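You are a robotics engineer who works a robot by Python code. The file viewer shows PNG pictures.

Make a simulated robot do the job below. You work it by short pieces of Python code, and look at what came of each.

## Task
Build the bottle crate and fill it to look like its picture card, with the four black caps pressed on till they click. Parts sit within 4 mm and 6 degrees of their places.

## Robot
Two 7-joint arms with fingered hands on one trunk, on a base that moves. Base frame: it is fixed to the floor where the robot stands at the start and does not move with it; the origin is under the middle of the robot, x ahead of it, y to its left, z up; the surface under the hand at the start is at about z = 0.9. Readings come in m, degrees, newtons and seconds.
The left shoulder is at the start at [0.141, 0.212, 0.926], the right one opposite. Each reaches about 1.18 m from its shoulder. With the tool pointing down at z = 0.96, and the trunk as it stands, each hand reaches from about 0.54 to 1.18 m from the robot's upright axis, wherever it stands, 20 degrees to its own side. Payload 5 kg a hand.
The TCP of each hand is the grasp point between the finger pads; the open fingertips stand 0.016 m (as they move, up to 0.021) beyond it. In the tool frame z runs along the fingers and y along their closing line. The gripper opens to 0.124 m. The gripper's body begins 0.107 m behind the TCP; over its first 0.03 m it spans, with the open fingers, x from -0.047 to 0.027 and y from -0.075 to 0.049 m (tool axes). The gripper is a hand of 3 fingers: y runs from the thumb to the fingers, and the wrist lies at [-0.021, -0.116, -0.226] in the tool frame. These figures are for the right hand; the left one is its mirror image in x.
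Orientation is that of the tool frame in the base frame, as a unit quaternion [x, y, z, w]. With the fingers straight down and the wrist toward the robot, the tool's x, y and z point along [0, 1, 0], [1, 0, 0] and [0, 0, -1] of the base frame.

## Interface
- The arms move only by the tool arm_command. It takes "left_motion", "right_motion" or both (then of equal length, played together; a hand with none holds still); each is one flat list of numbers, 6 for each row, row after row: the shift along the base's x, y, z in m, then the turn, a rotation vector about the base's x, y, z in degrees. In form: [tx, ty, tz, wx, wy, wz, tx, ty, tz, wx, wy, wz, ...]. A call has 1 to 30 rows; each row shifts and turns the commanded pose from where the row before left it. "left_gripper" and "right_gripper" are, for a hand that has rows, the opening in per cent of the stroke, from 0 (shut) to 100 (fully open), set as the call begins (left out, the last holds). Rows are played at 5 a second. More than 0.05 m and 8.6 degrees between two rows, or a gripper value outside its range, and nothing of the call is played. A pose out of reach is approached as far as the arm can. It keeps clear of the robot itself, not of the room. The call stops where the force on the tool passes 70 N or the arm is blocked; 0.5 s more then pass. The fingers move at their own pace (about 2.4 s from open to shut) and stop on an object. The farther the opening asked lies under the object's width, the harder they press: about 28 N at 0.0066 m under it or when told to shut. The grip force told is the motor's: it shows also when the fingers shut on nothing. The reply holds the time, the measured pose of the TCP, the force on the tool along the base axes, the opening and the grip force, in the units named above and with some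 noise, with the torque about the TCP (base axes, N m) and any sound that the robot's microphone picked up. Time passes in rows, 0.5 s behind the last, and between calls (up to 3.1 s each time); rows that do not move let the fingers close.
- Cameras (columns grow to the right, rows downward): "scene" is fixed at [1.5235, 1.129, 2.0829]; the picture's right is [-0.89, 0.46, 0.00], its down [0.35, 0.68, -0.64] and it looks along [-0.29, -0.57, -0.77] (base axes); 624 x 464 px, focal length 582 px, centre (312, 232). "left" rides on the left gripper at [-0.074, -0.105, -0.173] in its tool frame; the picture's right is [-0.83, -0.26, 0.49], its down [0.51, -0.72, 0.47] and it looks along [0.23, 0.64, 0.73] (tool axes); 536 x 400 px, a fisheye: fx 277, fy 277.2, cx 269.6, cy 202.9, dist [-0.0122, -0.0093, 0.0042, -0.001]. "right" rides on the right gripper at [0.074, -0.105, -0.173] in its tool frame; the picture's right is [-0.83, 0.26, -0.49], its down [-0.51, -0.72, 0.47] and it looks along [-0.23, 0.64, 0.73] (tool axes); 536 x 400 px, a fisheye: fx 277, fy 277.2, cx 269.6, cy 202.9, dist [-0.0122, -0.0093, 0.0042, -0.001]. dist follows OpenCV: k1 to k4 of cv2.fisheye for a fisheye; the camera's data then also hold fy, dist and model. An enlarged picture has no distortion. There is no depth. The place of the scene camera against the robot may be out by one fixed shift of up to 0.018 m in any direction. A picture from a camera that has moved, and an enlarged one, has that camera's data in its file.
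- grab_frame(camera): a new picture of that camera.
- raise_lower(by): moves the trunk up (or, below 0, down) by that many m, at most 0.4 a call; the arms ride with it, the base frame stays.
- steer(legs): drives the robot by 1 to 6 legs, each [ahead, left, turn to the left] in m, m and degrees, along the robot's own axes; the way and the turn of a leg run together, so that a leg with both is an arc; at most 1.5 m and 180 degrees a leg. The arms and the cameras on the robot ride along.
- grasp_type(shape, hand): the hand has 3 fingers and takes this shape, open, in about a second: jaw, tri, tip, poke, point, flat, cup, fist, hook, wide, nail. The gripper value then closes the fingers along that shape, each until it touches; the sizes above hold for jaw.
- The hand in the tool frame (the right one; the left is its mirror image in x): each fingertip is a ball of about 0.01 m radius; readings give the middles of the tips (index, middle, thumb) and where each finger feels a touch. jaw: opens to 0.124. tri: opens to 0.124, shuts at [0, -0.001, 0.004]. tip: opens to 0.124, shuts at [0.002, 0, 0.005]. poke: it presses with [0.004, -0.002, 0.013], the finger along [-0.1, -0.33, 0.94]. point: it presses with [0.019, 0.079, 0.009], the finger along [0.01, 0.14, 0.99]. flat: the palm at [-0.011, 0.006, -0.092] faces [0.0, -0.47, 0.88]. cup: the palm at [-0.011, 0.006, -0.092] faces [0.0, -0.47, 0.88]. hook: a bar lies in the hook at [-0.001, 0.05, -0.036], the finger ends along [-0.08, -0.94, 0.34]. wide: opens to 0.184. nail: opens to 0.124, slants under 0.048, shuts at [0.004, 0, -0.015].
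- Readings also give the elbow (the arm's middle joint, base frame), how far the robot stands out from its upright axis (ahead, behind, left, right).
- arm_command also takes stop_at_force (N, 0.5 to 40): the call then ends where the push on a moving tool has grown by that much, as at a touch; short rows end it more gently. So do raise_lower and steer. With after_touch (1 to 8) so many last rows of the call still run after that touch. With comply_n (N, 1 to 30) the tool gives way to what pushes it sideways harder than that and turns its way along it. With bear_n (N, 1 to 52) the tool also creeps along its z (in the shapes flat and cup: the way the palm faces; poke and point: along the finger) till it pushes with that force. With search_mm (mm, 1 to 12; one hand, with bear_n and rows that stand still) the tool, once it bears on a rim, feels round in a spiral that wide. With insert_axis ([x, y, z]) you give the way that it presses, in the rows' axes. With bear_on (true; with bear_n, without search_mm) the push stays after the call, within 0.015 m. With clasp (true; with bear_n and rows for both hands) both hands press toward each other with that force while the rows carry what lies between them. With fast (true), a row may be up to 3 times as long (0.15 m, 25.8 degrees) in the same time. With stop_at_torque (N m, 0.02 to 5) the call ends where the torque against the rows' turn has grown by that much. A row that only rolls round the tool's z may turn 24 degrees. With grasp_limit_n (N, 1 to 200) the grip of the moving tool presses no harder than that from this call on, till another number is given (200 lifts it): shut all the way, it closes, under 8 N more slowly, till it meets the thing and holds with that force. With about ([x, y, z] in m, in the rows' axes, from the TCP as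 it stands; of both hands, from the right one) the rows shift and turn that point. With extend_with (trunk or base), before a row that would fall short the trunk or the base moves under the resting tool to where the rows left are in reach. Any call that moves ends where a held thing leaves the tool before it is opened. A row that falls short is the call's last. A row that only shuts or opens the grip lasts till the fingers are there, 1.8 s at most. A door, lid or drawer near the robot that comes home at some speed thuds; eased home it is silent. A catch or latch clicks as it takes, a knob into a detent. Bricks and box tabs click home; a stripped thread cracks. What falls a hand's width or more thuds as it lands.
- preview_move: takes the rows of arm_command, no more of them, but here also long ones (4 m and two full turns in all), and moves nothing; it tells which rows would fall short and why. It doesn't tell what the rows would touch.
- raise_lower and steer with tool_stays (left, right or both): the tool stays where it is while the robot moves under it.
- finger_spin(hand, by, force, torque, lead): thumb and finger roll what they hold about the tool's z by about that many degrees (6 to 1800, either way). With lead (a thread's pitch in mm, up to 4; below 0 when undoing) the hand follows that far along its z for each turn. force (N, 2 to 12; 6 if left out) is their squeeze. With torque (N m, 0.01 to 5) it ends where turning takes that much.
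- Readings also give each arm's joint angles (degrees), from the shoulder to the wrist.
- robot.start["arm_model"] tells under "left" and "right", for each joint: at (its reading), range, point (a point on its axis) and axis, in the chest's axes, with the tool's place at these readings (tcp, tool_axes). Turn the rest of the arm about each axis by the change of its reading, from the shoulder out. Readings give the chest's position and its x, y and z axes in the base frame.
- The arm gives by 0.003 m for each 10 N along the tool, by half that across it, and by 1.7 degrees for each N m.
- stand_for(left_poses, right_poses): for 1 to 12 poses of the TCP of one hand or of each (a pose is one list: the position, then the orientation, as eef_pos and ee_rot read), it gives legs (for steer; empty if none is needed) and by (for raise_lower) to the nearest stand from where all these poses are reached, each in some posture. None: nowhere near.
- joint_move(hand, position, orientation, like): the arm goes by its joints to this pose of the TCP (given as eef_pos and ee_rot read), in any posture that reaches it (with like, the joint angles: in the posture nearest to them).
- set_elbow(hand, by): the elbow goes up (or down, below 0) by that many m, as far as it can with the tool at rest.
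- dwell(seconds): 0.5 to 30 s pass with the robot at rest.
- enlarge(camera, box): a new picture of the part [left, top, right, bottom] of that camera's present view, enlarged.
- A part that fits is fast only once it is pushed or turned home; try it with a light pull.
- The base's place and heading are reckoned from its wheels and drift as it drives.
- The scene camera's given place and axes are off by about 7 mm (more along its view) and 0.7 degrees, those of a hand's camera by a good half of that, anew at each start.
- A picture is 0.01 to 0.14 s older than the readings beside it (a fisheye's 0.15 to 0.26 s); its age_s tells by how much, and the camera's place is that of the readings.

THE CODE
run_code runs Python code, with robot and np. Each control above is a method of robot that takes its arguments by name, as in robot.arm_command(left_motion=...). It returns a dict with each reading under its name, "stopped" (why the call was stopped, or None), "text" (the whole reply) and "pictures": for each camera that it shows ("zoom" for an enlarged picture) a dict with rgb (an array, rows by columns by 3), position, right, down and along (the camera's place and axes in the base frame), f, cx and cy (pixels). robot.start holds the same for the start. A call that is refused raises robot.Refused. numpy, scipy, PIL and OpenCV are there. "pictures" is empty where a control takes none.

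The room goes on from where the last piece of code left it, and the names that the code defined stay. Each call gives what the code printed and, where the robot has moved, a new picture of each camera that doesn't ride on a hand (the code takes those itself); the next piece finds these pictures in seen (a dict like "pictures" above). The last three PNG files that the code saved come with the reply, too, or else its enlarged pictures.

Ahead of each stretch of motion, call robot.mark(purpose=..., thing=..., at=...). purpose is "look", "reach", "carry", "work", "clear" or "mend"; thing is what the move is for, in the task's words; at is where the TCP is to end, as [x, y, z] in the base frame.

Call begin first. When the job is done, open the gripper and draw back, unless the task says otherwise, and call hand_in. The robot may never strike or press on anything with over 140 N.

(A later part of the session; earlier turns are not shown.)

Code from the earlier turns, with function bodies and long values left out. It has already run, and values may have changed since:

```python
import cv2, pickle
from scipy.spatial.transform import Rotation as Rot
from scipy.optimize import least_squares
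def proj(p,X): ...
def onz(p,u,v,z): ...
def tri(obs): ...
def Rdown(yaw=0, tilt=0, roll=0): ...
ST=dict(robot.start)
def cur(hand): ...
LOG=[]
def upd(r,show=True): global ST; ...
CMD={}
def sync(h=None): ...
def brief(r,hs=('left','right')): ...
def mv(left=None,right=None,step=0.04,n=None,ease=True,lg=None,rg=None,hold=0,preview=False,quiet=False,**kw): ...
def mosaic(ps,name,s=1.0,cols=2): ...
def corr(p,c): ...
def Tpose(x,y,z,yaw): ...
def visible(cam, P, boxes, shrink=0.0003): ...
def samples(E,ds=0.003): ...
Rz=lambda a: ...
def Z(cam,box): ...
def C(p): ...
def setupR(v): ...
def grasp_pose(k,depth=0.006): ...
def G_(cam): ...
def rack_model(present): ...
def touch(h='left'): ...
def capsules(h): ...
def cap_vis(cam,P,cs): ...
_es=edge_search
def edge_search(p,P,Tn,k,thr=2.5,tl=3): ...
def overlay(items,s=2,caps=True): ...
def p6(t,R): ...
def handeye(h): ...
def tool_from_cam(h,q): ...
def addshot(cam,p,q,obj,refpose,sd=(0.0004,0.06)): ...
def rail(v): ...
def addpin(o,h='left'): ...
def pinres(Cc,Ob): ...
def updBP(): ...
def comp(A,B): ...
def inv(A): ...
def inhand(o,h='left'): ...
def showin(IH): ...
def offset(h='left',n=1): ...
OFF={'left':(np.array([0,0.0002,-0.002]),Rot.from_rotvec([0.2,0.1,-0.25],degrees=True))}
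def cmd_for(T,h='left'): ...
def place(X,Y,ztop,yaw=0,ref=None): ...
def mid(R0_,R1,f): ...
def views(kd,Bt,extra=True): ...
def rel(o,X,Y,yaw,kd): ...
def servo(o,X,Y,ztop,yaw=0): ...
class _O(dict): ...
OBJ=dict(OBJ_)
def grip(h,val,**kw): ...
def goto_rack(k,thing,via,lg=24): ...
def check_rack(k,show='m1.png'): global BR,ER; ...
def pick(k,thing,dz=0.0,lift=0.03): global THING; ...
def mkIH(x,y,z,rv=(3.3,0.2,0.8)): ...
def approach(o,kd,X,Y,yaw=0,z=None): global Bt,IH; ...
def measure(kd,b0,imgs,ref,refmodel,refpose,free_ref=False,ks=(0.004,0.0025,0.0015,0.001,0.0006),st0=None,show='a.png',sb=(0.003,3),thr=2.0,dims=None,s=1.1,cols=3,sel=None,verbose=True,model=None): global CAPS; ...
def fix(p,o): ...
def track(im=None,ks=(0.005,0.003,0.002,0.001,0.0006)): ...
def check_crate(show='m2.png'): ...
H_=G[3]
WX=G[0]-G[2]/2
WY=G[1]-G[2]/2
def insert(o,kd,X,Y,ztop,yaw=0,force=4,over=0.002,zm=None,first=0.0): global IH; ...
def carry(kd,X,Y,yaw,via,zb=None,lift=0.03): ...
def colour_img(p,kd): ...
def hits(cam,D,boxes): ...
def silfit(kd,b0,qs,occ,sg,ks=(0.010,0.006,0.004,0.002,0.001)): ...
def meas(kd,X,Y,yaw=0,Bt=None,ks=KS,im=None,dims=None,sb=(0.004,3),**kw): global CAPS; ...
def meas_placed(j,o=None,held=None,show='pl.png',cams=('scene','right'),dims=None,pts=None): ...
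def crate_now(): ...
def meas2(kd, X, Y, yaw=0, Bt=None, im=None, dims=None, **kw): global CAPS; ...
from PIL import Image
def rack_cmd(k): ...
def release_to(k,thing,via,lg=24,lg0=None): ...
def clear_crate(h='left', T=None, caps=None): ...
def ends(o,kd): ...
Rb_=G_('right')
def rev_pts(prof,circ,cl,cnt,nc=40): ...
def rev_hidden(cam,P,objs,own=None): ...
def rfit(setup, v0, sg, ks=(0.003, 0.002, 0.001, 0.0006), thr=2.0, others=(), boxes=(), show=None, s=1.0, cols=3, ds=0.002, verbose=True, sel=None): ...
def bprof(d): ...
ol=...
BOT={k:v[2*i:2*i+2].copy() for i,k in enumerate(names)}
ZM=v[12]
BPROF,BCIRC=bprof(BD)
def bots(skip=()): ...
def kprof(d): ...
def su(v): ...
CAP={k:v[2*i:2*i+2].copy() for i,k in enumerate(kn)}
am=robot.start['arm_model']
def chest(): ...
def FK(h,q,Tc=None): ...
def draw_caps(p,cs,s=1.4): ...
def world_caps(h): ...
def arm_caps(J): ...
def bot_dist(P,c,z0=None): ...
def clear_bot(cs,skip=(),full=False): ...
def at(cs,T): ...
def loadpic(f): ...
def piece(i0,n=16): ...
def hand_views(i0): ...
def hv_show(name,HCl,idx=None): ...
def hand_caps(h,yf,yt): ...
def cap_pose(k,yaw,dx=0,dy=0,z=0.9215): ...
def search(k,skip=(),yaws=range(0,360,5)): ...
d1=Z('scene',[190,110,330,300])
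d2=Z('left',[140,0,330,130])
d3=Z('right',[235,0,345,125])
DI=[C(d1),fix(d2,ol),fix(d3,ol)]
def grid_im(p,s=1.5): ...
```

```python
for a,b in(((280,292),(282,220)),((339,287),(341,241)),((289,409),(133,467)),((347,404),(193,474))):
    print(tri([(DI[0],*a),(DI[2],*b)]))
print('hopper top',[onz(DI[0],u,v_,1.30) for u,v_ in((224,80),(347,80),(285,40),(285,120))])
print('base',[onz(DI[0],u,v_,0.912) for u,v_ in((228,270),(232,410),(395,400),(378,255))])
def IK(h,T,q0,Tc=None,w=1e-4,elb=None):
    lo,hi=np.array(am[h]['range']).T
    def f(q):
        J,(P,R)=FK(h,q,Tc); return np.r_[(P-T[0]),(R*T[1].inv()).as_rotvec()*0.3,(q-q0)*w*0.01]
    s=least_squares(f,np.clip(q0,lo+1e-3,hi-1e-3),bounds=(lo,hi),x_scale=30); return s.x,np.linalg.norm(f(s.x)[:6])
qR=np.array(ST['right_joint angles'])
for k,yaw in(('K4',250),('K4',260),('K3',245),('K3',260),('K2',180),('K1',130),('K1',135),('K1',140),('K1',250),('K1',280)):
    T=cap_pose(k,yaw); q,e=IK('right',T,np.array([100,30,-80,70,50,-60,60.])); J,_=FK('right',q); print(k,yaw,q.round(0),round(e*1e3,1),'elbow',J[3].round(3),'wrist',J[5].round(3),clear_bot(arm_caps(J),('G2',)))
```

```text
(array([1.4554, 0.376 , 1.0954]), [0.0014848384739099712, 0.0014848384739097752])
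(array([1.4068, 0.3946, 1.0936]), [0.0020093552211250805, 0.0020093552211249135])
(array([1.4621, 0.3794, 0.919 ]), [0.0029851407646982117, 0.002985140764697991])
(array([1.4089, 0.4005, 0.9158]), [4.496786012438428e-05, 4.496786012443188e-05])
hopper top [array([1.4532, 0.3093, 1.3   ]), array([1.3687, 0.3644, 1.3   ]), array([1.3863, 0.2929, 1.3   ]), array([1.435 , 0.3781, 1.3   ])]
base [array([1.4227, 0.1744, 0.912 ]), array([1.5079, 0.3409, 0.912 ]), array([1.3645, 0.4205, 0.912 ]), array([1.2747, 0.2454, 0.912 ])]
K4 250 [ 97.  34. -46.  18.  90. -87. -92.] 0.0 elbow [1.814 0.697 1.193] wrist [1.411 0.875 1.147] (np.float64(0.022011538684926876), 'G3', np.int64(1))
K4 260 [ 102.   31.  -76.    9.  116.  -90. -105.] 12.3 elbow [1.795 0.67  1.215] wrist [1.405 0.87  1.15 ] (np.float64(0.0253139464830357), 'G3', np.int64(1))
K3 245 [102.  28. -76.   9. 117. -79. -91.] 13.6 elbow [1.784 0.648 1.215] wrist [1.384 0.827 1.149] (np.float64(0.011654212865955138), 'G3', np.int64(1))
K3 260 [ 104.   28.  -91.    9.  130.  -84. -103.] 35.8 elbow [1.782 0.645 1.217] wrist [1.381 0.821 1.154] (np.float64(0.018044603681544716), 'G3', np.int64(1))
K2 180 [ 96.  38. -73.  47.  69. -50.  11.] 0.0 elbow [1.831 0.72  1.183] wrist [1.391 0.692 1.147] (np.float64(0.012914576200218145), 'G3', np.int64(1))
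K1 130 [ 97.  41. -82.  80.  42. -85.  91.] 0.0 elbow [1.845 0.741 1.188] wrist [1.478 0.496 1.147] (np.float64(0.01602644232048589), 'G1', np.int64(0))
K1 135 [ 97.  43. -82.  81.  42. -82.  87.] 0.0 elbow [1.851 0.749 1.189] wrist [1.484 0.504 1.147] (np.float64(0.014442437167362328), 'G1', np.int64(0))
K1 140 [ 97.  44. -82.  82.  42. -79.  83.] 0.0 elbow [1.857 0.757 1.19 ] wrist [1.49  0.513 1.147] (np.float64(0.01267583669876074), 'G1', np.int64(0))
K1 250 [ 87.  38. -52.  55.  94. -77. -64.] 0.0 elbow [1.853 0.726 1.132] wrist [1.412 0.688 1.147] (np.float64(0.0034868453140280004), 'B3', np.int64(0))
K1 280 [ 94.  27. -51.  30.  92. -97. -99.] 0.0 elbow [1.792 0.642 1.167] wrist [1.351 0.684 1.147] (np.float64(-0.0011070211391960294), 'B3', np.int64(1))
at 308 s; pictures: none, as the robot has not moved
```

```python
def chest_at(dx,dy):
    t,R=chest(); return t+[dx,dy,0],R
q00=np.array([100,40,-80,70,60,-60,0.])
posts={(sx,sy):place(sx*WX,sy*WY,H_+0.0155)[0] for sx in(1,-1) for sy in(1,-1)}
for dx,dy in((-0.06,0.0),(-0.08,0.08),(-0.1,0.1),(-0.06,0.15)):
    Tc=chest_at(dx,dy); print('shift',dx,dy)
    for nm,T in [('K4',cap_pose('K4',255)),('K3',cap_pose('K3',258)),('K2',cap_pose('K2',182)),('K1',cap_pose('K1',133)),('K1',cap_pose('K1',287))]+[(k,(p,Rdown(y))) for k,p in posts.items() for y in(200,230)]+[('B2',(np.r_[BOT['B2'],1.25],Rdown(180)))]:
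        q,e=IK('right',T,q00,Tc); J,_=FK('right',q,Tc); print('   ',nm,q.round(0),round(e*1e3,1),'elbow',J[3].round(3),round(clear_bot(arm_caps(J),('G2',))[0]*1e3))
```

```text
shift -0.06 0.0
    K4 [ 88.  48. -53.  45. 103. -86. -84.] 0.0 elbow [1.834 0.786 1.16 ] 39
    K3 [ 95.  36. -53.  26.  97. -89. -92.] 0.0 elbow [1.764 0.708 1.18 ] -4
    K2 [ 93.  48. -73.  65.  67. -51.  18.] 0.0 elbow [1.823 0.782 1.179] 1
    K1 [ 86.  46. -67.  92.  34. -92.  87.] 0.0 elbow [1.832 0.772 1.134] 7
    K1 [ 90.  37. -58.  51. 102. -96. -95.] 0.0 elbow [1.779 0.716 1.149] -6
    (1, 1) [100.  32. -78. 120.  49. -84.  65.] 0.0 elbow [1.742 0.676 1.195] 153
    (1, 1) [ 98.  36. -75. 116.  64. -68.  30.] 0.0 elbow [1.759 0.705 1.192] 147
    (1, -1) [ 80.  53. -54. 126.  54. -81.  43.] 0.0 elbow [1.883 0.818 1.136] 191
    (1, -1) [ 98.  60. -75. 119.  79. -59.   9.] 0.0 elbow [1.891 0.848 1.225] 170
    (-1, 1) [  91.   31.  -72.  138.   44. -100.   74.] 0.0 elbow [1.753 0.666 1.138] 179
    (-1, 1) [ 96.  39. -75. 135.  57. -75.  45.] 0.0 elbow [1.775 0.723 1.177] 192
    (-1, -1) [ 146.   61. -130.  144.   54.  -56.   75.] 6.0 elbow [1.925 0.855 1.409] 307
    (-1, -1) [ 98.  70. -76. 139.  74. -58.  21.] 0.0 elbow [1.966 0.892 1.243] 267
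    B2 [116.  47. -68.  56.  73. -75.   8.] 0.0 elbow [1.805 0.778 1.32 ] 237
shift -0.08 0.08
    K4 [ 85.  52. -57.  63. 105. -78. -72.] 0.0 elbow [1.843 0.889 1.151] 71
    K3 [ 89.  42. -56.  51. 101. -82. -77.] 0.0 elbow [1.785 0.83  1.15 ] 20
    K2 [ 93.  47. -73.  74.  59. -55.  30.] 0.0 elbow [1.802 0.858 1.173] -6
    K1 [ 89.  42. -73.  96.  36. -97.  95.] 0.0 elbow [1.784 0.825 1.14 ] 4
    K1 [ 88.  37. -60.  63. 103. -91. -86.] 0.0 elbow [1.765 0.797 1.136] -26
    (1, 1) [ 95.  21. -74. 117.  44. -92.  66.] 0.0 elbow [1.697 0.672 1.153] 113
    (1, 1) [ 96.  26. -73. 114.  58. -74.  35.] 0.0 elbow [1.708 0.711 1.163] 109
    (1, -1) [ 95.  48. -72. 127.  52. -80.  57.] 0.0 elbow [1.805 0.867 1.188] 174
    (1, -1) [ 98.  52. -75. 122.  72. -63.  21.] 0.0 elbow [1.822 0.889 1.212] 166
    (-1, 1) [  90.   18.  -74.  133.   41. -107.   77.] 0.0 elbow [1.703 0.648 1.116] 138
    (-1, 1) [ 95.  27. -76. 132.  53. -82.  51.] 0.0 elbow [1.711 0.714 1.158] 131
    (-1, -1) [ 162.   30. -147.  144.   46.  -42.  109.] 14.2 elbow [1.837 0.754 1.588] 301
    (-1, -1) [ 96.  59. -75. 142.  65. -66.  35.] 0.0 elbow [1.868 0.925 1.216] 243
    B2 [115.  48. -69.  68.  71. -77.  19.] 0.0 elbow [1.79  0.863 1.314] 239
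shift -0.1 0.1
    K4 [ 83.  54. -58.  69. 106. -76. -69.] 0.0 elbow [1.841 0.923 1.153] 82
    K3 [ 87.  45. -57.  59. 102. -80. -72.] 0.0 elbow [1.784 0.87  1.145] 32
    K2 [ 92.  48. -73.  79.  56. -56.  34.] 0.0 elbow [1.79  0.885 1.171] -7
    K1 [  86.   41.  -69.   99.   33. -101.   96.] 0.0 elbow [1.768 0.838 1.12 ] 0
    K1 [ 87.  39. -61.  69. 104. -89. -82.] 0.0 elbow [1.755 0.829 1.133] -28
    (1, 1) [ 94.  19. -74. 117.  43. -95.  68.] 0.0 elbow [1.673 0.671 1.147] 97
    (1, 1) [ 97.  24. -75. 115.  57. -74.  39.] 0.0 elbow [1.681 0.716 1.167] 96
    (1, -1) [ 94.  46. -72. 130.  51. -83.  60.] 0.0 elbow [1.775 0.874 1.182] 153
    (1, -1) [ 98.  51. -75. 125.  69. -64.  25.] 0.0 elbow [1.795 0.901 1.209] 157
    (-1, 1) [  89.   14.  -74.  133.   39. -110.   79.] 0.0 elbow [1.68  0.637 1.106] 112
    (-1, 1) [ 95.  23. -76. 133.  51. -84.  54.] 0.0 elbow [1.683 0.708 1.15 ] 105
    (-1, -1) [ 164.   23. -147.  144.   46.  -39.  116.] 25.1 elbow [1.812 0.72  1.616] 294
    (-1, -1) [ 96.  56. -75. 144.  62. -68.  39.] 0.0 elbow [1.831 0.931 1.207] 221
    B2 [115.  49. -69.  74.  70. -78.  23.] 0.0 elbow [1.779 0.893 1.311] 240
shift -0.06 0.15
    K4 [ 86.  48. -58.  65. 103. -76. -67.] 0.0 elbow [1.84  0.935 1.145] 84
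    K3 [ 89.  38. -57.  52. 100. -80. -72.] 0.0 elbow [1.784 0.871 1.146] 32
    K2 [ 93.  41. -73.  72.  55. -57.  34.] 0.0 elbow [1.789 0.887 1.165] -9
    K1 [  88.   33.  -70.   91.   32. -101.   95.] 0.0 elbow [1.771 0.835 1.118] 0
    K1 [ 90.  31. -61.  60. 101. -89. -83.] 0.0 elbow [1.757 0.821 1.134] -28
    (1, 1) [ 96.  13. -75. 108.  42. -92.  66.] 0.0 elbow [1.7   0.673 1.156] 115
    (1, 1) [ 99.  18. -77. 106.  58. -72.  37.] 0.0 elbow [1.702 0.716 1.181] 113
    (1, -1) [ 94.  38. -71. 122.  49. -84.  58.] 0.0 elbow [1.776 0.871 1.168] 149
    (1, -1) [ 98.  43. -75. 117.  68. -65.  25.] 0.0 elbow [1.79  0.901 1.2  ] 152
    (-1, 1) [  91.   10.  -75.  124.   39. -106.   77.] 0.0 elbow [1.71  0.65  1.118] 144
    (-1, 1) [ 96.  18. -77. 124.  51. -82.  51.] 0.0 elbow [1.708 0.713 1.155] 128
    (-1, -1) [ 92.  40. -72. 141.  47. -95.  71.] 0.0 elbow [1.788 0.882 1.155] 193
    (-1, -1) [ 96.  47. -75. 137.  61. -71.  40.] 0.0 elbow [1.818 0.93  1.192] 209
    B2 [116.  42. -70.  68.  68. -78.  24.] 0.0 elbow [1.78  0.899 1.318] 244
at 308 s; pictures: none, as the robot has not moved
```

```python
seen_=[]
for L in LOG:
    if 'chest position' in L:
        x,y,hd=L['robot x, y, heading']; c=Rz(-hd).apply(np.array(L['chest position'])-[x,y,0]); pit=np.degrees(np.arcsin(-L['chest axes'][0][2]))
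        if not seen_ or abs(c[2]-seen_[-1])>0.01: seen_.append(c[2]); print(L['t'],c.round(3),round(pit,1),L['trunk travel left (down, up)'],L['stands out'],L['robot x, y, heading'])
print([ (L['t'],L['robot x, y, heading']) for i,L in enumerate(LOG) if i>0 and 'robot x, y, heading' in L and 'robot x, y, heading' in LOG[i-1] and np.abs(np.array(L['robot x, y, heading'])-LOG[i-1]['robot x, y, heading'])[:2].max()>0.01])
print(robot.stand_for(right_poses=[list(map(float,np.r_[T[0],T[1].as_quat()])) for T in (cap_pose('K3',260),cap_pose('K4',260),cap_pose('K2',180),(posts[(-1,-1)],Rdown(220)))]))
```

```text
1.6 [0.104 0.001 1.027] 39.9 [-0.205, 0.358] [0.927, 0.303, 0.736, 0.427] [-0.0004, -0.0007, -0.1]
6.4 [0.041 0.    1.294] 22.7 [-0.475, 0.088] [0.925, 0.26, 0.766, 0.493] [-0.0005, -0.0007, -0.1]
[(26.2, [0.0512, -1.0688, 3.2]), (35.5, [0.5893, -1.7973, 92.6]), (54.7, [2.3149, -0.8916, -174.7]), (64.6, [2.2812, 0.2433, -179.7])]
{'stopped': None, 'text': 'legs: [[0.15, -0.075, 0.0]]\nby: -0.3', 'legs': [[0.15, -0.075, 0.0]], 'by': -0.3, 'pictures': {}}
at 308 s; pictures: scene
```

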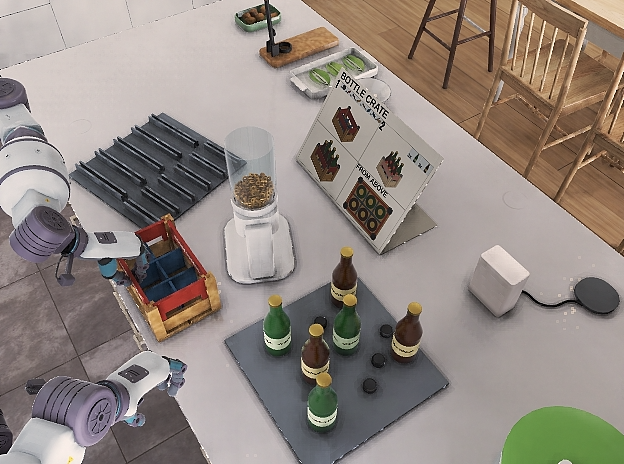

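```python
def floor_marks(p,s=1.6):
    q=C(p); im=np.array(Image.fromarray(p['rgb']).resize((int(p['rgb'].shape[1]*s),int(p['rgb'].shape[0]*s)),Image.LANCZOS))
    for (cx,cy),col in(((2.281,0.243),(255,0,0)),((2.18,0.38),(0,255,0))):
        th=np.linspace(0,2*np.pi,90); P=np.c_[cx+0.33*np.cos(th),cy+0.33*np.sin(th),np.zeros(90)]
        for u,v_ in proj(q,P)*s: 
            if abs(u)<4000 and abs(v_)<4000: cv2.circle(im,(int(u),int(v_)),2,col,-1)
    return im
ps=[piece(858)[0],piece(801)[0],Rb_]
mosaic([floor_marks(p) for p in ps],'floor1.png',1,3)
```

```text
at 308 s; pictures: none, as the robot has not moved
```

View /workdir/runs/start0/floor1.png

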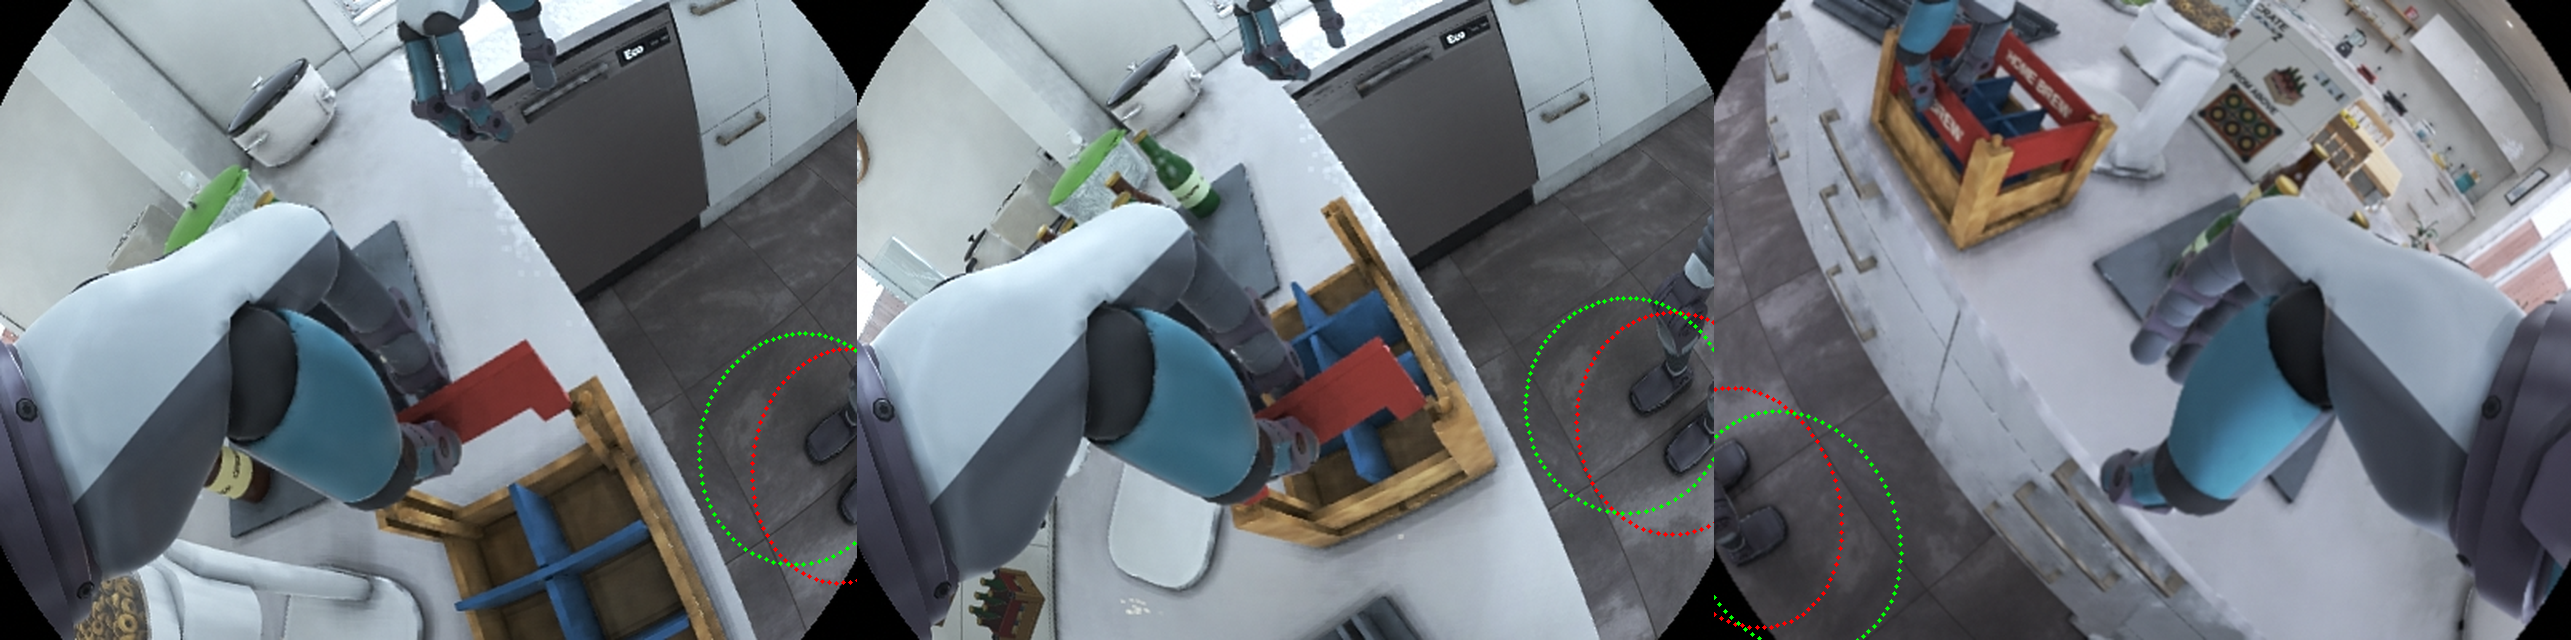

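```python
robot.mark(purpose='clear',thing='long red board',at=list(map(float,CMD['left'][0]+[0,0,0.08])))
r=grip('left',24)
r=upd(robot.raise_lower(by=0.08),False); brief(r)
print({k:ST[k] for k in ST if 'chest' in k or 'trunk' in k or 'robot' in k or 'stands' in k})
```

```text
t=309.9 stopped=None
 left p=[1.7101, 0.289, 1.0087] F=[-0.7, 0.1, -0.4] T=[-0.03, 0.0, 0.02] w=0.028 g=0.1 q=[103.4, 28.5, -88.7, 129.5, 42.7, -99.8, 96.9] elb=[1.7923, -0.1681, 1.2134]
  * left_mean force: [-0.24, 0.1, 0.9]
  * right_mean force: [0.06, 0.03, 0.0]
  * left joints allow a turn about the tool's z of: [260.0, -70.0]
t=311.4 stopped=None
 left p=[1.7089, 0.288, 1.0881] F=[-0.6, -0.4, 0.4] T=[-0.05, -0.02, 0.0] w=0.0278 g=0.1 q=[63.6, 22.8, -62.0, 123.4, 25.6, -109.3, 70.7] elb=[1.8906, -0.1268, 1.1289]
 right p=[1.7909, 0.6196, 1.1596] F=[-0.6, -0.8, -0.2] T=[0.0, -0.02, 0.01] w=0.0513 g=0.2 q=[52.7, 94.9, -43.9, 131.7, 81.9, -52.0, 17.6] elb=[2.2557, 0.9336, 1.4034]
{'trunk travel left (down, up)': [-0.555, 0.008], 'robot x, y, heading': [2.2813, 0.2431, -179.7], 'stands out': [0.642, 0.26, 0.453, 0.775], 'chest position': [2.2857, 0.2442, 1.3754], 'chest axes': [[-0.9881, -0.0062, -0.1538], [0.0063, -1.0, 0.0002], [-0.1538, -0.0008, 0.9881]]}
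at 311 s; pictures: scene
```

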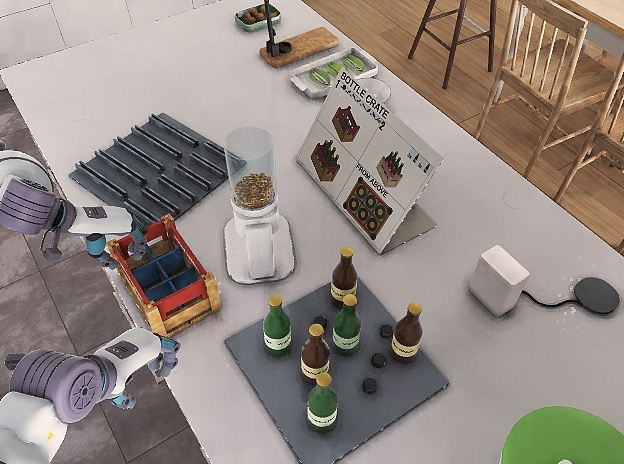

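```python
sync()
def IKe(h,T,q0,Tc=None,ez=None):
    lo,hi=np.array(am[h]['range']).T
    def f(q):
        J,(P,R)=FK(h,q,Tc); return np.r_[(P-T[0]),(R*T[1].inv()).as_rotvec()*0.3,(q-q0)*1e-7,[0 if ez is None else (J[3][2]-ez)*0.01]]
    s=least_squares(f,np.clip(q0,lo+1e-3,hi-1e-3),bounds=(lo,hi),x_scale=30); return s.x,np.linalg.norm(f(s.x)[:6])
q00=np.array([75,45,-70,70,60,-60,0.])
for dx,dy in((-0.12,0.08),(-0.13,0.13),(-0.11,0.16)):
    Tc=chest_at(dx,dy); print('shift',dx,dy)
    for nm,T,ez in [('K4',cap_pose('K4',255),1.27),('K3',cap_pose('K3',258),1.27),('K2',cap_pose('K2',182),1.27),('K1',cap_pose('K1',133),1.27),('K1',cap_pose('K1',287),1.27)]+[(k,(p,Rdown(y)),1.3) for k,p in posts.items() for y in(190,230)]+[('B2',(np.r_[BOT['B2'],1.25],Rdown(180)),1.38)]:
        q,e=IKe('right',T,q00,Tc,ez); J,_=FK('right',q,Tc); print('   ',nm,q.round(0),round(e*1e3,1),'elbow',J[3].round(3),round(clear_bot(arm_caps(J),('G2',))[0]*1e3))
```

```text
shift -0.12 0.08
    K4 [ 81.  50. -87.  55. 125. -65. -84.] 0.0 elbow [1.826 0.88  1.27 ] 88
    K3 [ 84.  40. -92.  41. 130. -69. -89.] 0.0 elbow [1.767 0.814 1.27 ] 54
    K2 [ 83.  44. -91.  68.  63. -41.  34.] 0.0 elbow [1.79  0.842 1.27 ] 31
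    K1 [ 84.  40. -96.  90.  42. -83. 107.] 0.0 elbow [1.769 0.816 1.27 ] 19
    K1 [ 85.  36. -93.  55. 125. -76. -98.] 0.0 elbow [1.749 0.788 1.27 ] 34
    (1, 1) [ 90.  21. -94. 113.  43. -84.  87.] 0.0 elbow [1.689 0.667 1.3  ] 178
    (1, 1) [ 90.  27. -93. 111.  56. -57.  42.] 0.0 elbow [1.708 0.722 1.3  ] 170
    (1, -1) [ 87.  47. -91. 125.  42. -75.  75.] 0.0 elbow [1.797 0.859 1.3  ] 204
    (1, -1) [ 86.  52. -88. 119.  65. -52.  23.] 0.0 elbow [1.827 0.888 1.3  ] 171
    (-1, 1) [ 91.  18. -98. 130.  41. -95. 102.] 0.0 elbow [1.683 0.647 1.3  ] 209
    (-1, 1) [ 90.  28. -97. 129.  45. -66.  60.] 0.0 elbow [1.71  0.727 1.3  ] 203
    (-1, -1) [ 87.  50. -97. 144.  36. -85.  88.] 0.0 elbow [1.815 0.877 1.3  ] 258
    (-1, -1) [ 84.  59. -91. 139.  53. -56.  38.] 0.0 elbow [1.873 0.925 1.3  ] 266
    B2 [ 99.  50. -76.  71.  72. -68.  22.] 0.0 elbow [1.807 0.877 1.38 ] 277
shift -0.13 0.13
    K4 [ 80.  51. -87.  63. 122. -61. -77.] 0.0 elbow [1.822 0.935 1.27 ] 96
    K3 [ 83.  42. -91.  51. 126. -64. -82.] 0.0 elbow [1.766 0.876 1.27 ] 68
    K2 [ 83.  43. -92.  72.  58. -44.  42.] 0.0 elbow [1.772 0.883 1.27 ] 31
    K1 [ 85.  36. -97.  91.  42. -86. 110.] 0.0 elbow [1.74  0.839 1.27 ] 18
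    K1 [ 85.  35. -93.  60. 124. -72. -93.] 0.0 elbow [1.735 0.831 1.27 ] 33
    (1, 1) [ 90.  14. -95. 110.  43. -85.  90.] 0.0 elbow [1.667 0.667 1.3  ] 170
    (1, 1) [ 90.  22. -93. 109.  54. -59.  46.] 0.0 elbow [1.681 0.726 1.3  ] 160
    (1, -1) [ 88.  41. -93. 125.  41. -78.  80.] 0.0 elbow [1.754 0.868 1.3  ] 192
    (1, -1) [ 87.  47. -90. 120.  61. -53.  30.] 0.0 elbow [1.785 0.907 1.3  ] 170
    (-1, 1) [ 91.  11. -98. 125.  42. -97. 105.] 0.0 elbow [1.663 0.64  1.3  ] 197
    (-1, 1) [ 90.  21. -97. 126.  45. -68.  64.] 0.0 elbow [1.68  0.721 1.3  ] 189
    (-1, -1) [ 89.  41. -98. 143.  36. -89.  94.] 0.0 elbow [1.756 0.872 1.3  ] 228
    (-1, -1) [ 87.  51. -94. 139.  49. -59.  46.] 0.0 elbow [1.814 0.935 1.3  ] 241
    B2 [ 99.  49. -77.  76.  70. -70.  28.] 0.0 elbow [1.791 0.921 1.38 ] 280
shift -0.11 0.16
    K4 [ 82.  48. -89.  61. 123. -60. -76.] 0.0 elbow [1.821 0.945 1.27 ] 97
    K3 [ 84.  38. -92.  47. 128. -64. -82.] 0.0 elbow [1.766 0.878 1.27 ] 69
    K2 [ 84.  39. -93.  68.  59. -44.  43.] 0.0 elbow [1.771 0.885 1.27 ] 31
    K1 [ 86.  32. -98.  87.  43. -86. 110.] 0.0 elbow [1.742 0.838 1.27 ] 18
    K1 [ 85.  31. -95.  55. 126. -72. -93.] 0.0 elbow [1.737 0.828 1.27 ] 33
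    (1, 1) [ 90.  11. -94. 105.  43. -84.  88.] 0.0 elbow [1.683 0.667 1.3  ] 176
    (1, 1) [ 90.  18. -93. 103.  56. -58.  45.] 0.0 elbow [1.693 0.724 1.3  ] 164
    (1, -1) [ 89.  36. -93. 121.  42. -78.  80.] 0.0 elbow [1.753 0.868 1.3  ] 192
    (1, -1) [ 88.  42. -91. 116.  61. -53.  31.] 0.0 elbow [1.781 0.908 1.3  ] 170
    (-1, 1) [ 91.   8. -98. 120.  43. -95. 103.] 0.0 elbow [1.681 0.646 1.3  ] 208
    (-1, 1) [ 90.  18. -96. 121.  46. -67.  63.] 0.0 elbow [1.693 0.724 1.3  ] 195
    (-1, -1) [ 89.  37. -98. 138.  38. -89.  94.] 0.0 elbow [1.755 0.872 1.3  ] 228
    (-1, -1) [ 88.  47. -94. 135.  49. -59.  48.] 0.0 elbow [1.805 0.936 1.3  ] 237
    B2 [ 99.  45. -76.  73.  68. -70.  29.] 0.0 elbow [1.789 0.927 1.38 ] 280
at 311 s; pictures: none, as the robot has not moved
```

```python
robot.mark(purpose='reach',thing='black caps and bottles',at=list(map(float,CMD['right'][0]+[-0.11,0.14,0])))
r=upd(robot.steer(legs=[[0.11,-0.14,0.0]]),False); brief(r); sync()
print({k:ST[k] for k in ST if 'chest' in k or 'trunk' in k or 'robot' in k or 'stands' in k})
```

```text
t=313.9 stopped=None
 left p=[1.5996, 0.4282, 1.0886] F=[0.6, 0.3, -0.2] T=[0.02, 0.01, -0.02] w=0.0278 g=0.0 q=[63.7, 22.8, -62.0, 123.3, 25.9, -109.4, 70.7] elb=[1.7802, 0.0112, 1.1219]
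 right p=[1.6804, 0.7585, 1.1606] F=[-0.1, 0.5, 0.1] T=[0.01, 0.01, 0.01] w=0.0513 g=0.1 q=[52.8, 94.9, -43.9, 131.6, 82.2, -52.2, 17.4] elb=[2.1445, 1.0772, 1.402]
{'trunk travel left (down, up)': [-0.555, 0.008], 'robot x, y, heading': [2.1643, 0.3844, -179.5], 'stands out': [0.641, 0.26, 0.453, 0.774], 'chest position': [2.178, 0.3833, 1.375], 'chest axes': [[-0.9883, -0.0071, -0.1522], [0.0072, -1.0, 0.0001], [-0.1522, -0.001, 0.9884]]}
at 314 s; pictures: scene
```

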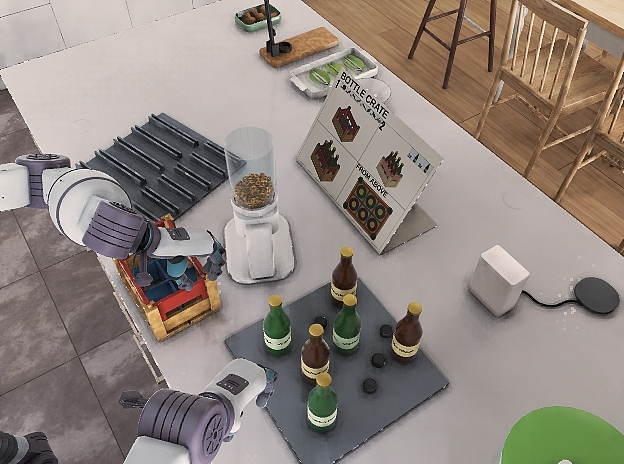

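```python
RFIX=None
Lb_=G_('left'); Rb_=G_('right'); tc=OBJ['crate1'][:3]
def bot_over(p,s=1.6,skip=()):
    im=overlay([(p,Tpose(*OBJ['crate1']),*crate_now(),[],1)],s)
    for (t,R),prof in bots(skip):
        P,T,V=rev_pts(prof,BCIRC,p['position']-t,[2,20,10,8,0,2,0]); 
        for a,b in proj(p,P[V]+t)*s-0.5:
            if abs(a)<4000 and abs(b)<4000: cv2.circle(im,(int(round(a)),int(round(b))),1,(255,0,255),-1)
    return im
CAPS=capsules('left')+capsules('right')
mosaic([bot_over(C(Lb_)),bot_over(C(Rb_))],'dr1.png',1,2)
```

```text
at 314 s; pictures: dr1.png
```

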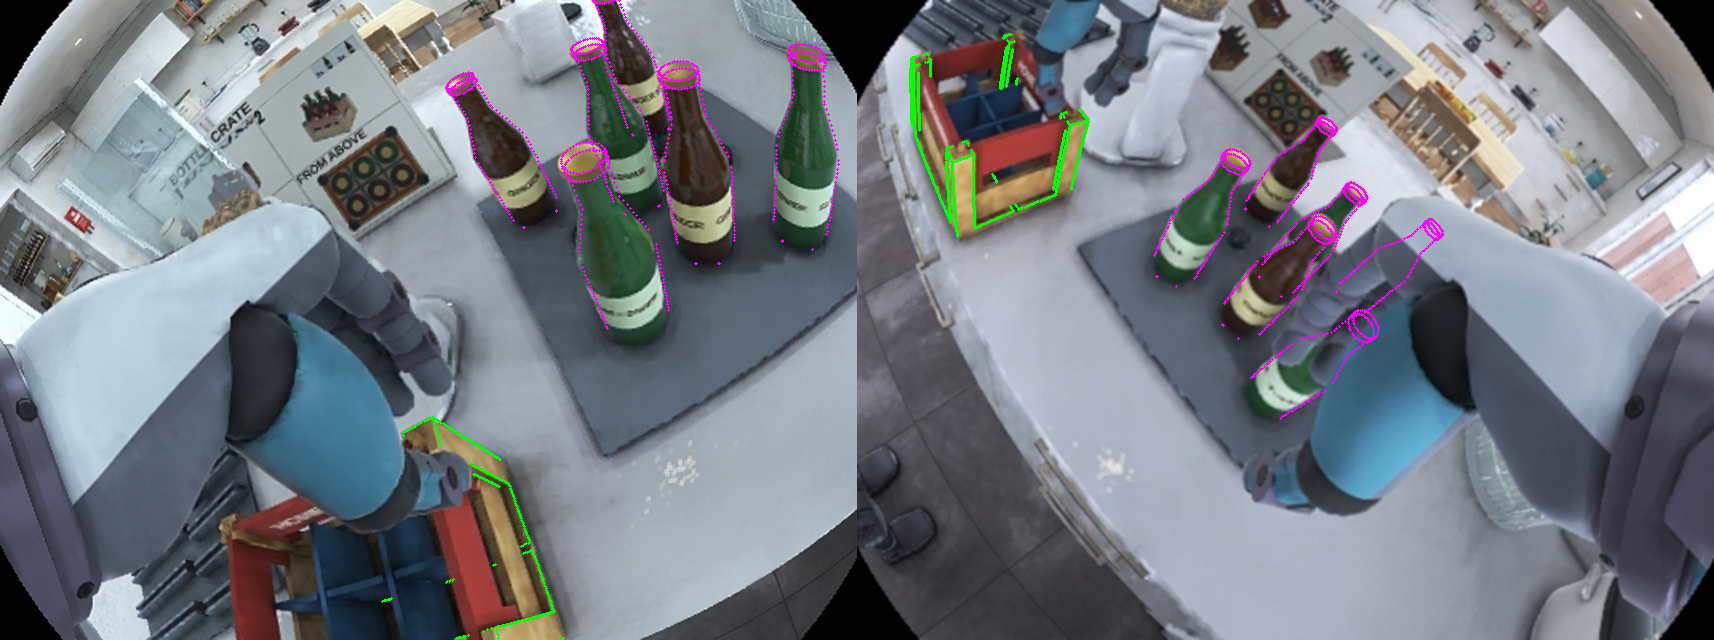

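View /workdir/runs/start0/dr1.png

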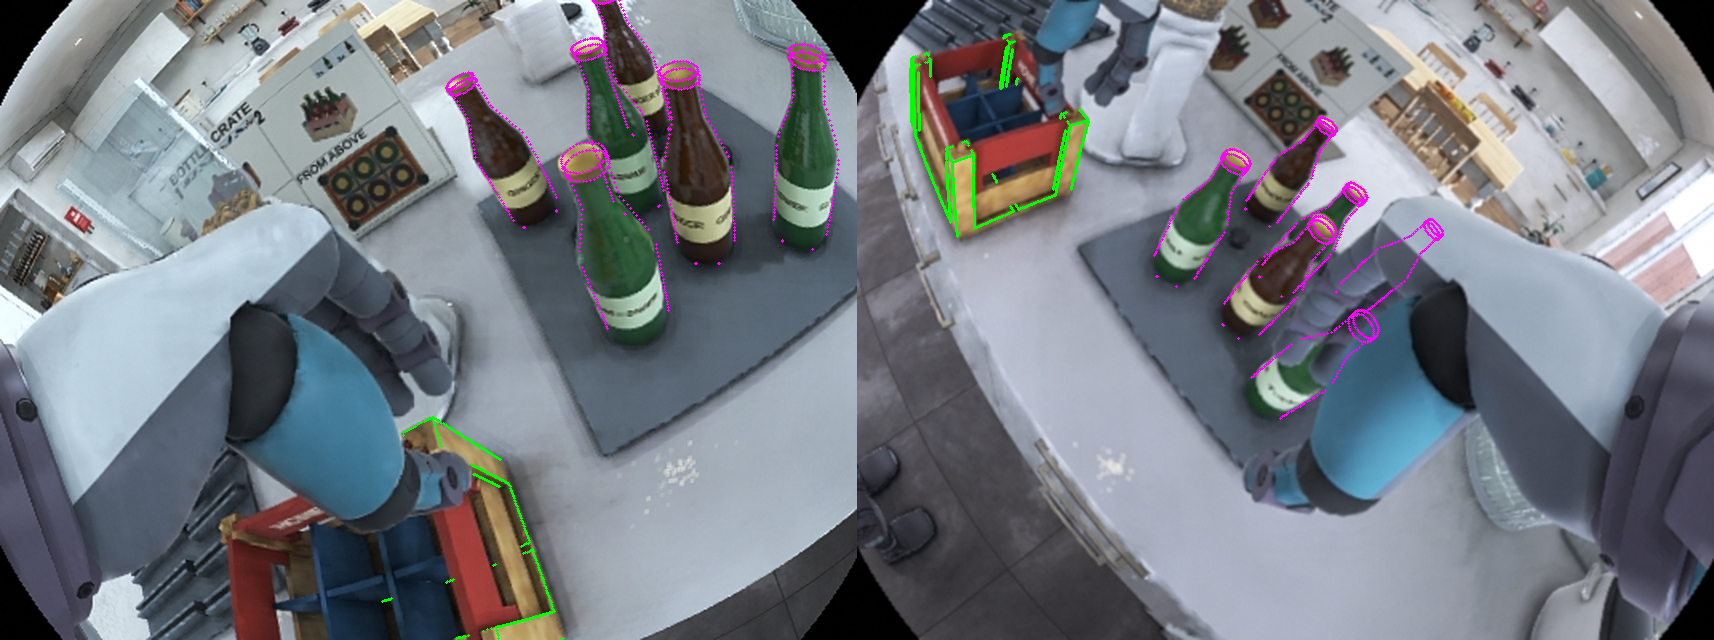

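```python
def edge_obj(T,E,B,ds=0.003):
    ids,ts=samples(E,ds); Pl=E[ids,0]+(E[ids,1]-E[ids,0])*ts[:,None]; Tl=E[ids,1]-E[ids,0]; Tl/=np.linalg.norm(Tl,axis=1,keepdims=True); return (T,Pl,Tl,B)
def rfit(setup,v0,sg,ks=(0.003,0.002,0.001,0.0006),thr=2.0,others=(),boxes=(),show=None,s=1.0,cols=3,ds=0.002,verbose=True,sel=None,use=None,wts=None):
    # setup(v) -> (cameras, objects); an object is ((t,R),profile,circles) or ((t,R),points,tangents,boxes)
    v0=np.array(v0,float); sg=np.array(sg,float); u=np.zeros(len(v0)); _,ob0=setup(v0)
    cnts=[None if len(o_)==4 else [0 if abs(b[1]-a[1])<1e-4 else max(1,int(np.hypot(b[0]-a[0],b[1]-a[1])/(ds if o_[1][-1][1]>0.05 else 0.001))) for a,b in zip(o_[1][:-1],o_[1][1:])] for o_ in ob0]
    def pts(p,ob,k,i=None):
        t,R=ob[0]
        if len(ob)==4: Pl,Tl,V=ob[1],ob[2],np.ones(len(ob[1]),bool)
        else: Pl,Tl,V=rev_pts(ob[1],ob[2],R.inv().apply(p['position']-t),cnts[k])
        if i is not None: return t+R.apply(Pl[i])
        return t+R.apply(Pl),R.apply(Tl),V
    def vis_of(p,obs,k,P,V):
        uv=proj(p,P); H,W=p['rgb'].shape[:2]; vis=V&(uv[:,0]>3)&(uv[:,0]<W-3)&(uv[:,1]>3)&(uv[:,1]<H-3)&(((P-p['position'])@p['along'])>0.02)
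        if vis.any():
            i=np.where(vis)[0]; rv=[(j,o_) for j,o_ in enumerate(obs) if len(o_)==3]; own=[n for n,(j,_) in enumerate(rv) if j==k]
            vis[i]&=~rev_hidden(p['position'],P[i],[(o_[0],o_[1]) for _,o_ in rv]+list(others),own[0] if own else None)
            for j,o_ in enumerate(obs):
                if len(o_)==4:
                    t2,R2=o_[0]; a=(R2.inv().apply(p['position']-t2),R2.inv().apply(P-t2),o_[3]); vis&=visible(*a) if j==k else visible(*a,shrink=0.0003)
            for t2,R2,B2 in boxes: vis&=visible(R2.inv().apply(p['position']-t2),R2.inv().apply(P-t2),B2,shrink=-0.0003)
            if CAPS: vis&=cap_vis(p['position'],P,CAPS)
        return vis
    for km in ks:
        cams,obs=setup(v0+u*sg); M=[]
        for j,p in enumerate(cams):
            for k,ob in enumerate(obs):
                if use is not None and not use(j,k): continue
                P,T,V=pts(p,ob,k); vis=vis_of(p,obs,k,P,V)
                if vis.sum()<3: continue
                i=np.where(vis)[0]; Pc=P[i].mean(0); e1=np.cross(Pc-p['position'],p['down']); e1/=np.linalg.norm(e1); ppm=np.linalg.norm(proj(p,Pc+e1*1e-3)-proj(p,Pc))*1e3
                ok,found,n,st=_es(p,P[i],T[i],max(2.0,km*ppm),thr,3)
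                if ok.any(): M.append((j,k,i[ok],found[ok],n[ok],np.minimum(1,np.sqrt(st[ok]/10))/np.hypot(0.35,0.0001*ppm)*(1 if wts is None else wts[k]),ppm))
        def f(u,split=False):
            cams,obs=setup(v0+u*sg); out=[]
            for j,k,i,found,n,w,ppm in M:
                e=((proj(cams[j],pts(cams[j],obs[k],k,i))-found)*n).sum(1); out.append(e/ppm*1e3 if split else e*w)
            if split: return out
            e=np.concatenate(out); c=1.5*km/0.0006
            return np.r_[np.sign(e)*c*np.sqrt(np.log1p((e/c)**2)),u]
        so=least_squares(f,u,max_nfev=15); u=so.x
    v=v0+u*sg; rfit.sd=np.sqrt(np.diag(np.linalg.inv(so.jac.T@so.jac)))*sg
    if verbose: print('  fit',[(m[0],m[1],len(e),round(float(np.median(np.abs(e))),2)) for m,e in zip(M,f(u,True))])
    if show:
        cams,obs=setup(v); outs=[]
        for j,p in enumerate(cams):
            if sel is not None and j not in sel: continue
            im=np.array(Image.fromarray(p['rgb']).resize((int(p['rgb'].shape[1]*s),int(p['rgb'].shape[0]*s)),Image.LANCZOS))
            for k,ob in enumerate(obs):
                P,T,V=pts(p,ob,k); vi=vis_of(p,obs,k,P,V)
                if vi.any():
                    for a,b in proj(p,P[vi])*s-0.5: cv2.circle(im,(int(round(a)),int(round(b))),1,(0,255,0) if len(ob)==4 else (0,255,255) if k%2 else (255,0,255),-1)
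            outs.append(im)
        mosaic(outs,show,1,cols)
    return v
def crate_obj(ref=None): return edge_obj(Tpose(*(OBJ['crate1'] if ref is None else ref)),*crate_now())
def bot_objs(skip=()): return [((np.r_[p,ZM],Rot.identity()),BPROF,BCIRC) for k,p in BOT.items() if k not in skip]
def pose_of(p): return {k:p[k] for k in('position','right','down','along')}
def camfit(h,ims,objs,ks=(0.005,0.003,0.002,0.001,0.0007),show=None,st=None,**kw):
    global CAPS
    CAPS=capsules('left')+capsules('right'); st=st or pose_of(C(ims[0]))
    v=rfit(lambda v:([{**p,**corr(st,v)} for p in ims],objs),np.zeros(6),[0.003]*3+[0.004]*3,ks=ks,show=show,ds=0.004,verbose=False,**kw)
    return corr(st,v)
def tool_err(h,q):
    T=tool_from_cam(h,q); P,R=cur(h); print(' ',h,'tool',T[0].round(4),'- reading',((T[0]-P)*1e3).round(1),(T[1]*R.inv()).as_rotvec(degrees=True).round(2),'- cmd',((T[0]-CMD[h][0])*1e3).round(1),(T[1]*CMD[h][1].inv()).as_rotvec(degrees=True).round(2)); return T
objs=[crate_obj()]+bot_objs()
ql=camfit('left',[Z('left',[270,10,440,220]),Z('left',[400,10,536,170]),Z('left',[230,250,370,400])],objs,show='dr2.png'); Tl=tool_err('left',ql)
qr=camfit('right',[Z('right',[20,10,160,160]),Z('right',[170,60,330,230])],objs,show='dr3.png'); Tr=tool_err('right',qr)
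```

```text
left tool [1.5998 0.4294 1.0898] - reading [0.2 1.2 1.2] [-0.05 -0.15  0.08] - cmd [0.2 1.2 1.2] [-0.05 -0.15  0.08]
  right tool [1.6827 0.7618 1.1602] - reading [ 2.3  3.3 -0.4] [-0.02  0.04  0.06] - cmd [ 2.3  3.3 -0.4] [-0.02  0.04  0.06]
at 314 s; pictures: dr2.png, dr3.png
```

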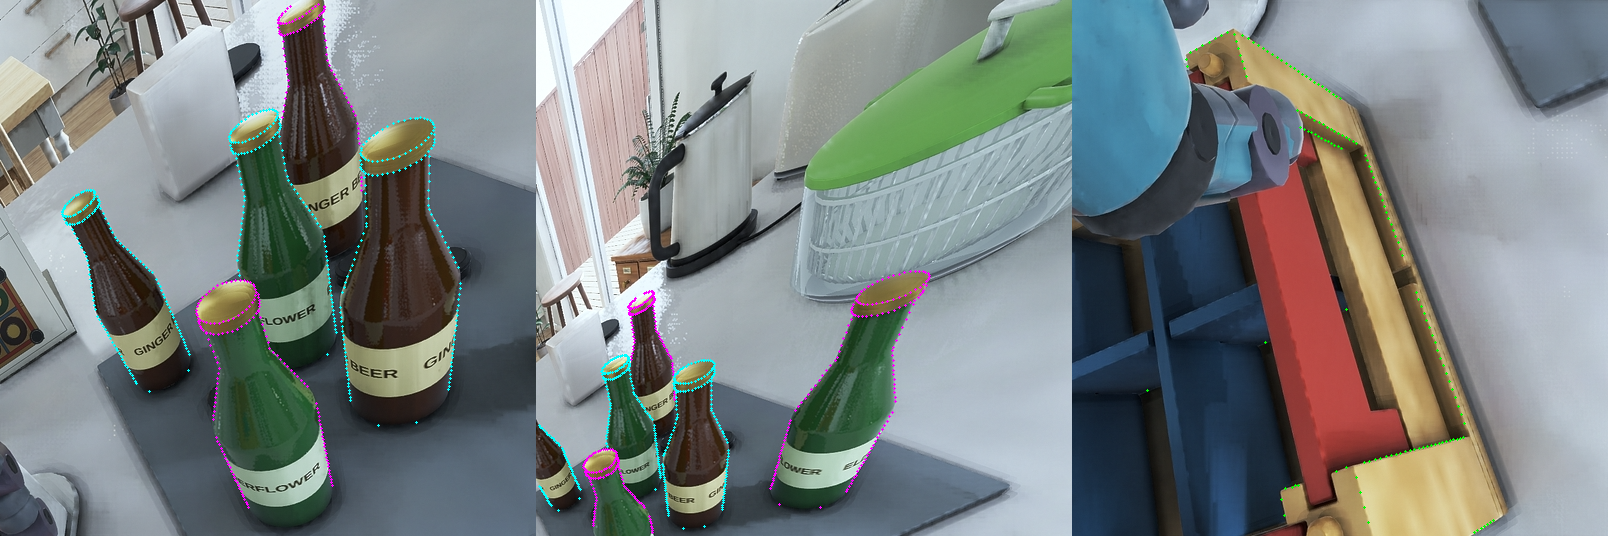

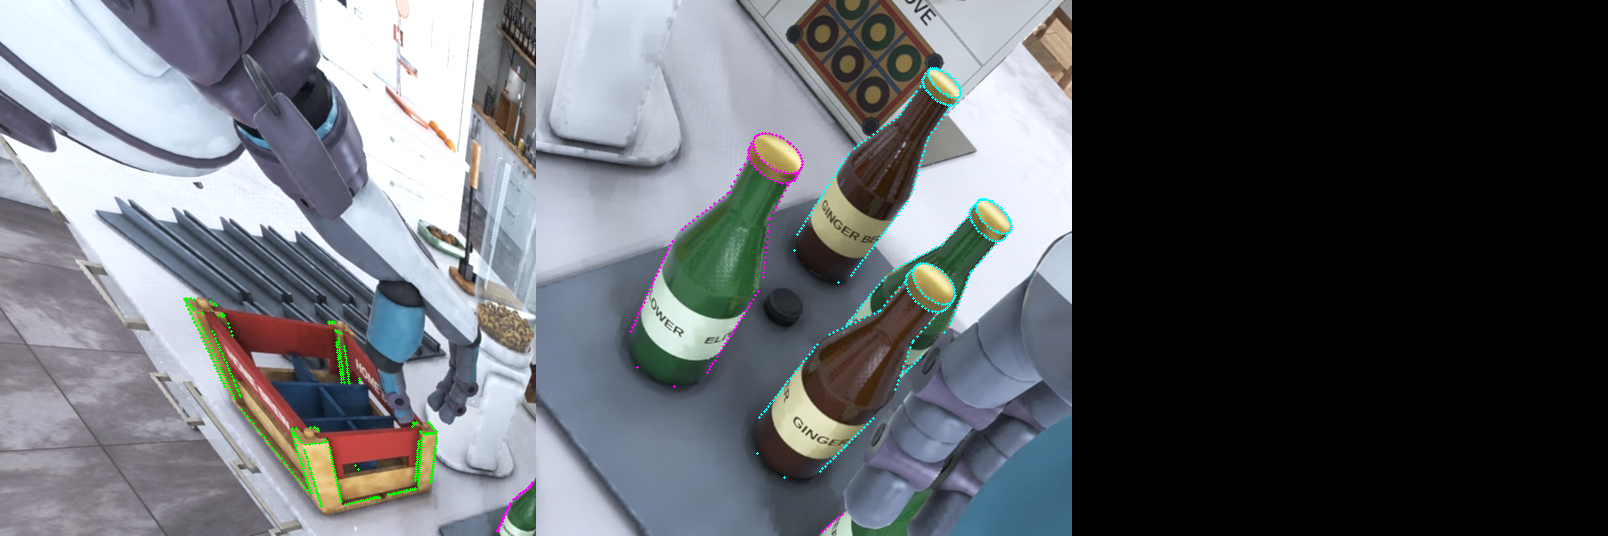

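View /workdir/runs/start0/dr2.png

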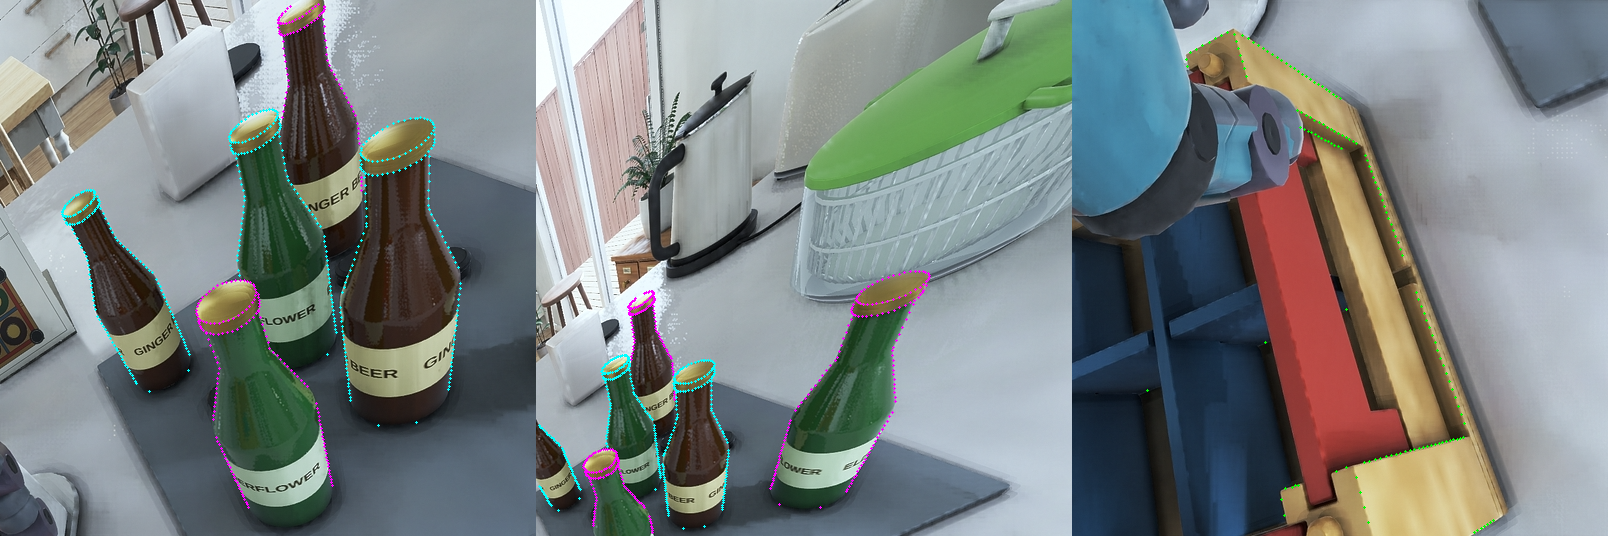

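```python
OFF['right']=(np.array([0.002,0.003,0.0]),Rot.identity())
LP=(np.array([1.625,-0.02,1.035]),Rdown(141))
he=handeye('left'); qc={**Lb_,'position':LP[0]+LP[1].apply(he['position']),**{k:LP[1].apply(he[k]) for k in('right','down','along')}}
Pp=np.array(list(posts.values())); print(proj(qc,Pp).round(),cap_vis(qc['position'],Pp,at(hand_caps('left',0.024,-0.025),LP)[:-2]))
Tk=cap_pose('K4',256); Th=cmd_for((Tk[0]+[0,0,0.205],Tk[1]),'right')
wl=[(CMD['left'][0]+[0.01,-0.2,0.0],mid(CMD['left'][1],LP[1],0.45)),(np.array([1.62,0.06,1.075]),mid(CMD['left'][1],LP[1],0.9)),LP]
wr=[(np.array([1.50,0.77,1.16]),mid(CMD['right'][1],Th[1],0.7)),Th]
mv(left=wl,right=wr,preview=True)
```

```text
[[320.  74.]
 [368.  -2.]
 [448.  77.]
 [453.  -5.]] [ True  True  True  True]
preview n=13: every row is in reach
left fingertips at the last pose, as now bent (base frame): [[1.612, 0.002, 1.031], [1.595, -0.017, 1.031], [1.645, -0.036, 1.032]]
right fingertips at the last pose, as now bent (base frame): [[1.391, 0.721, 1.121], [1.366, 0.726, 1.122], [1.4, 0.793, 1.123]]
at 314 s; pictures: scene
```

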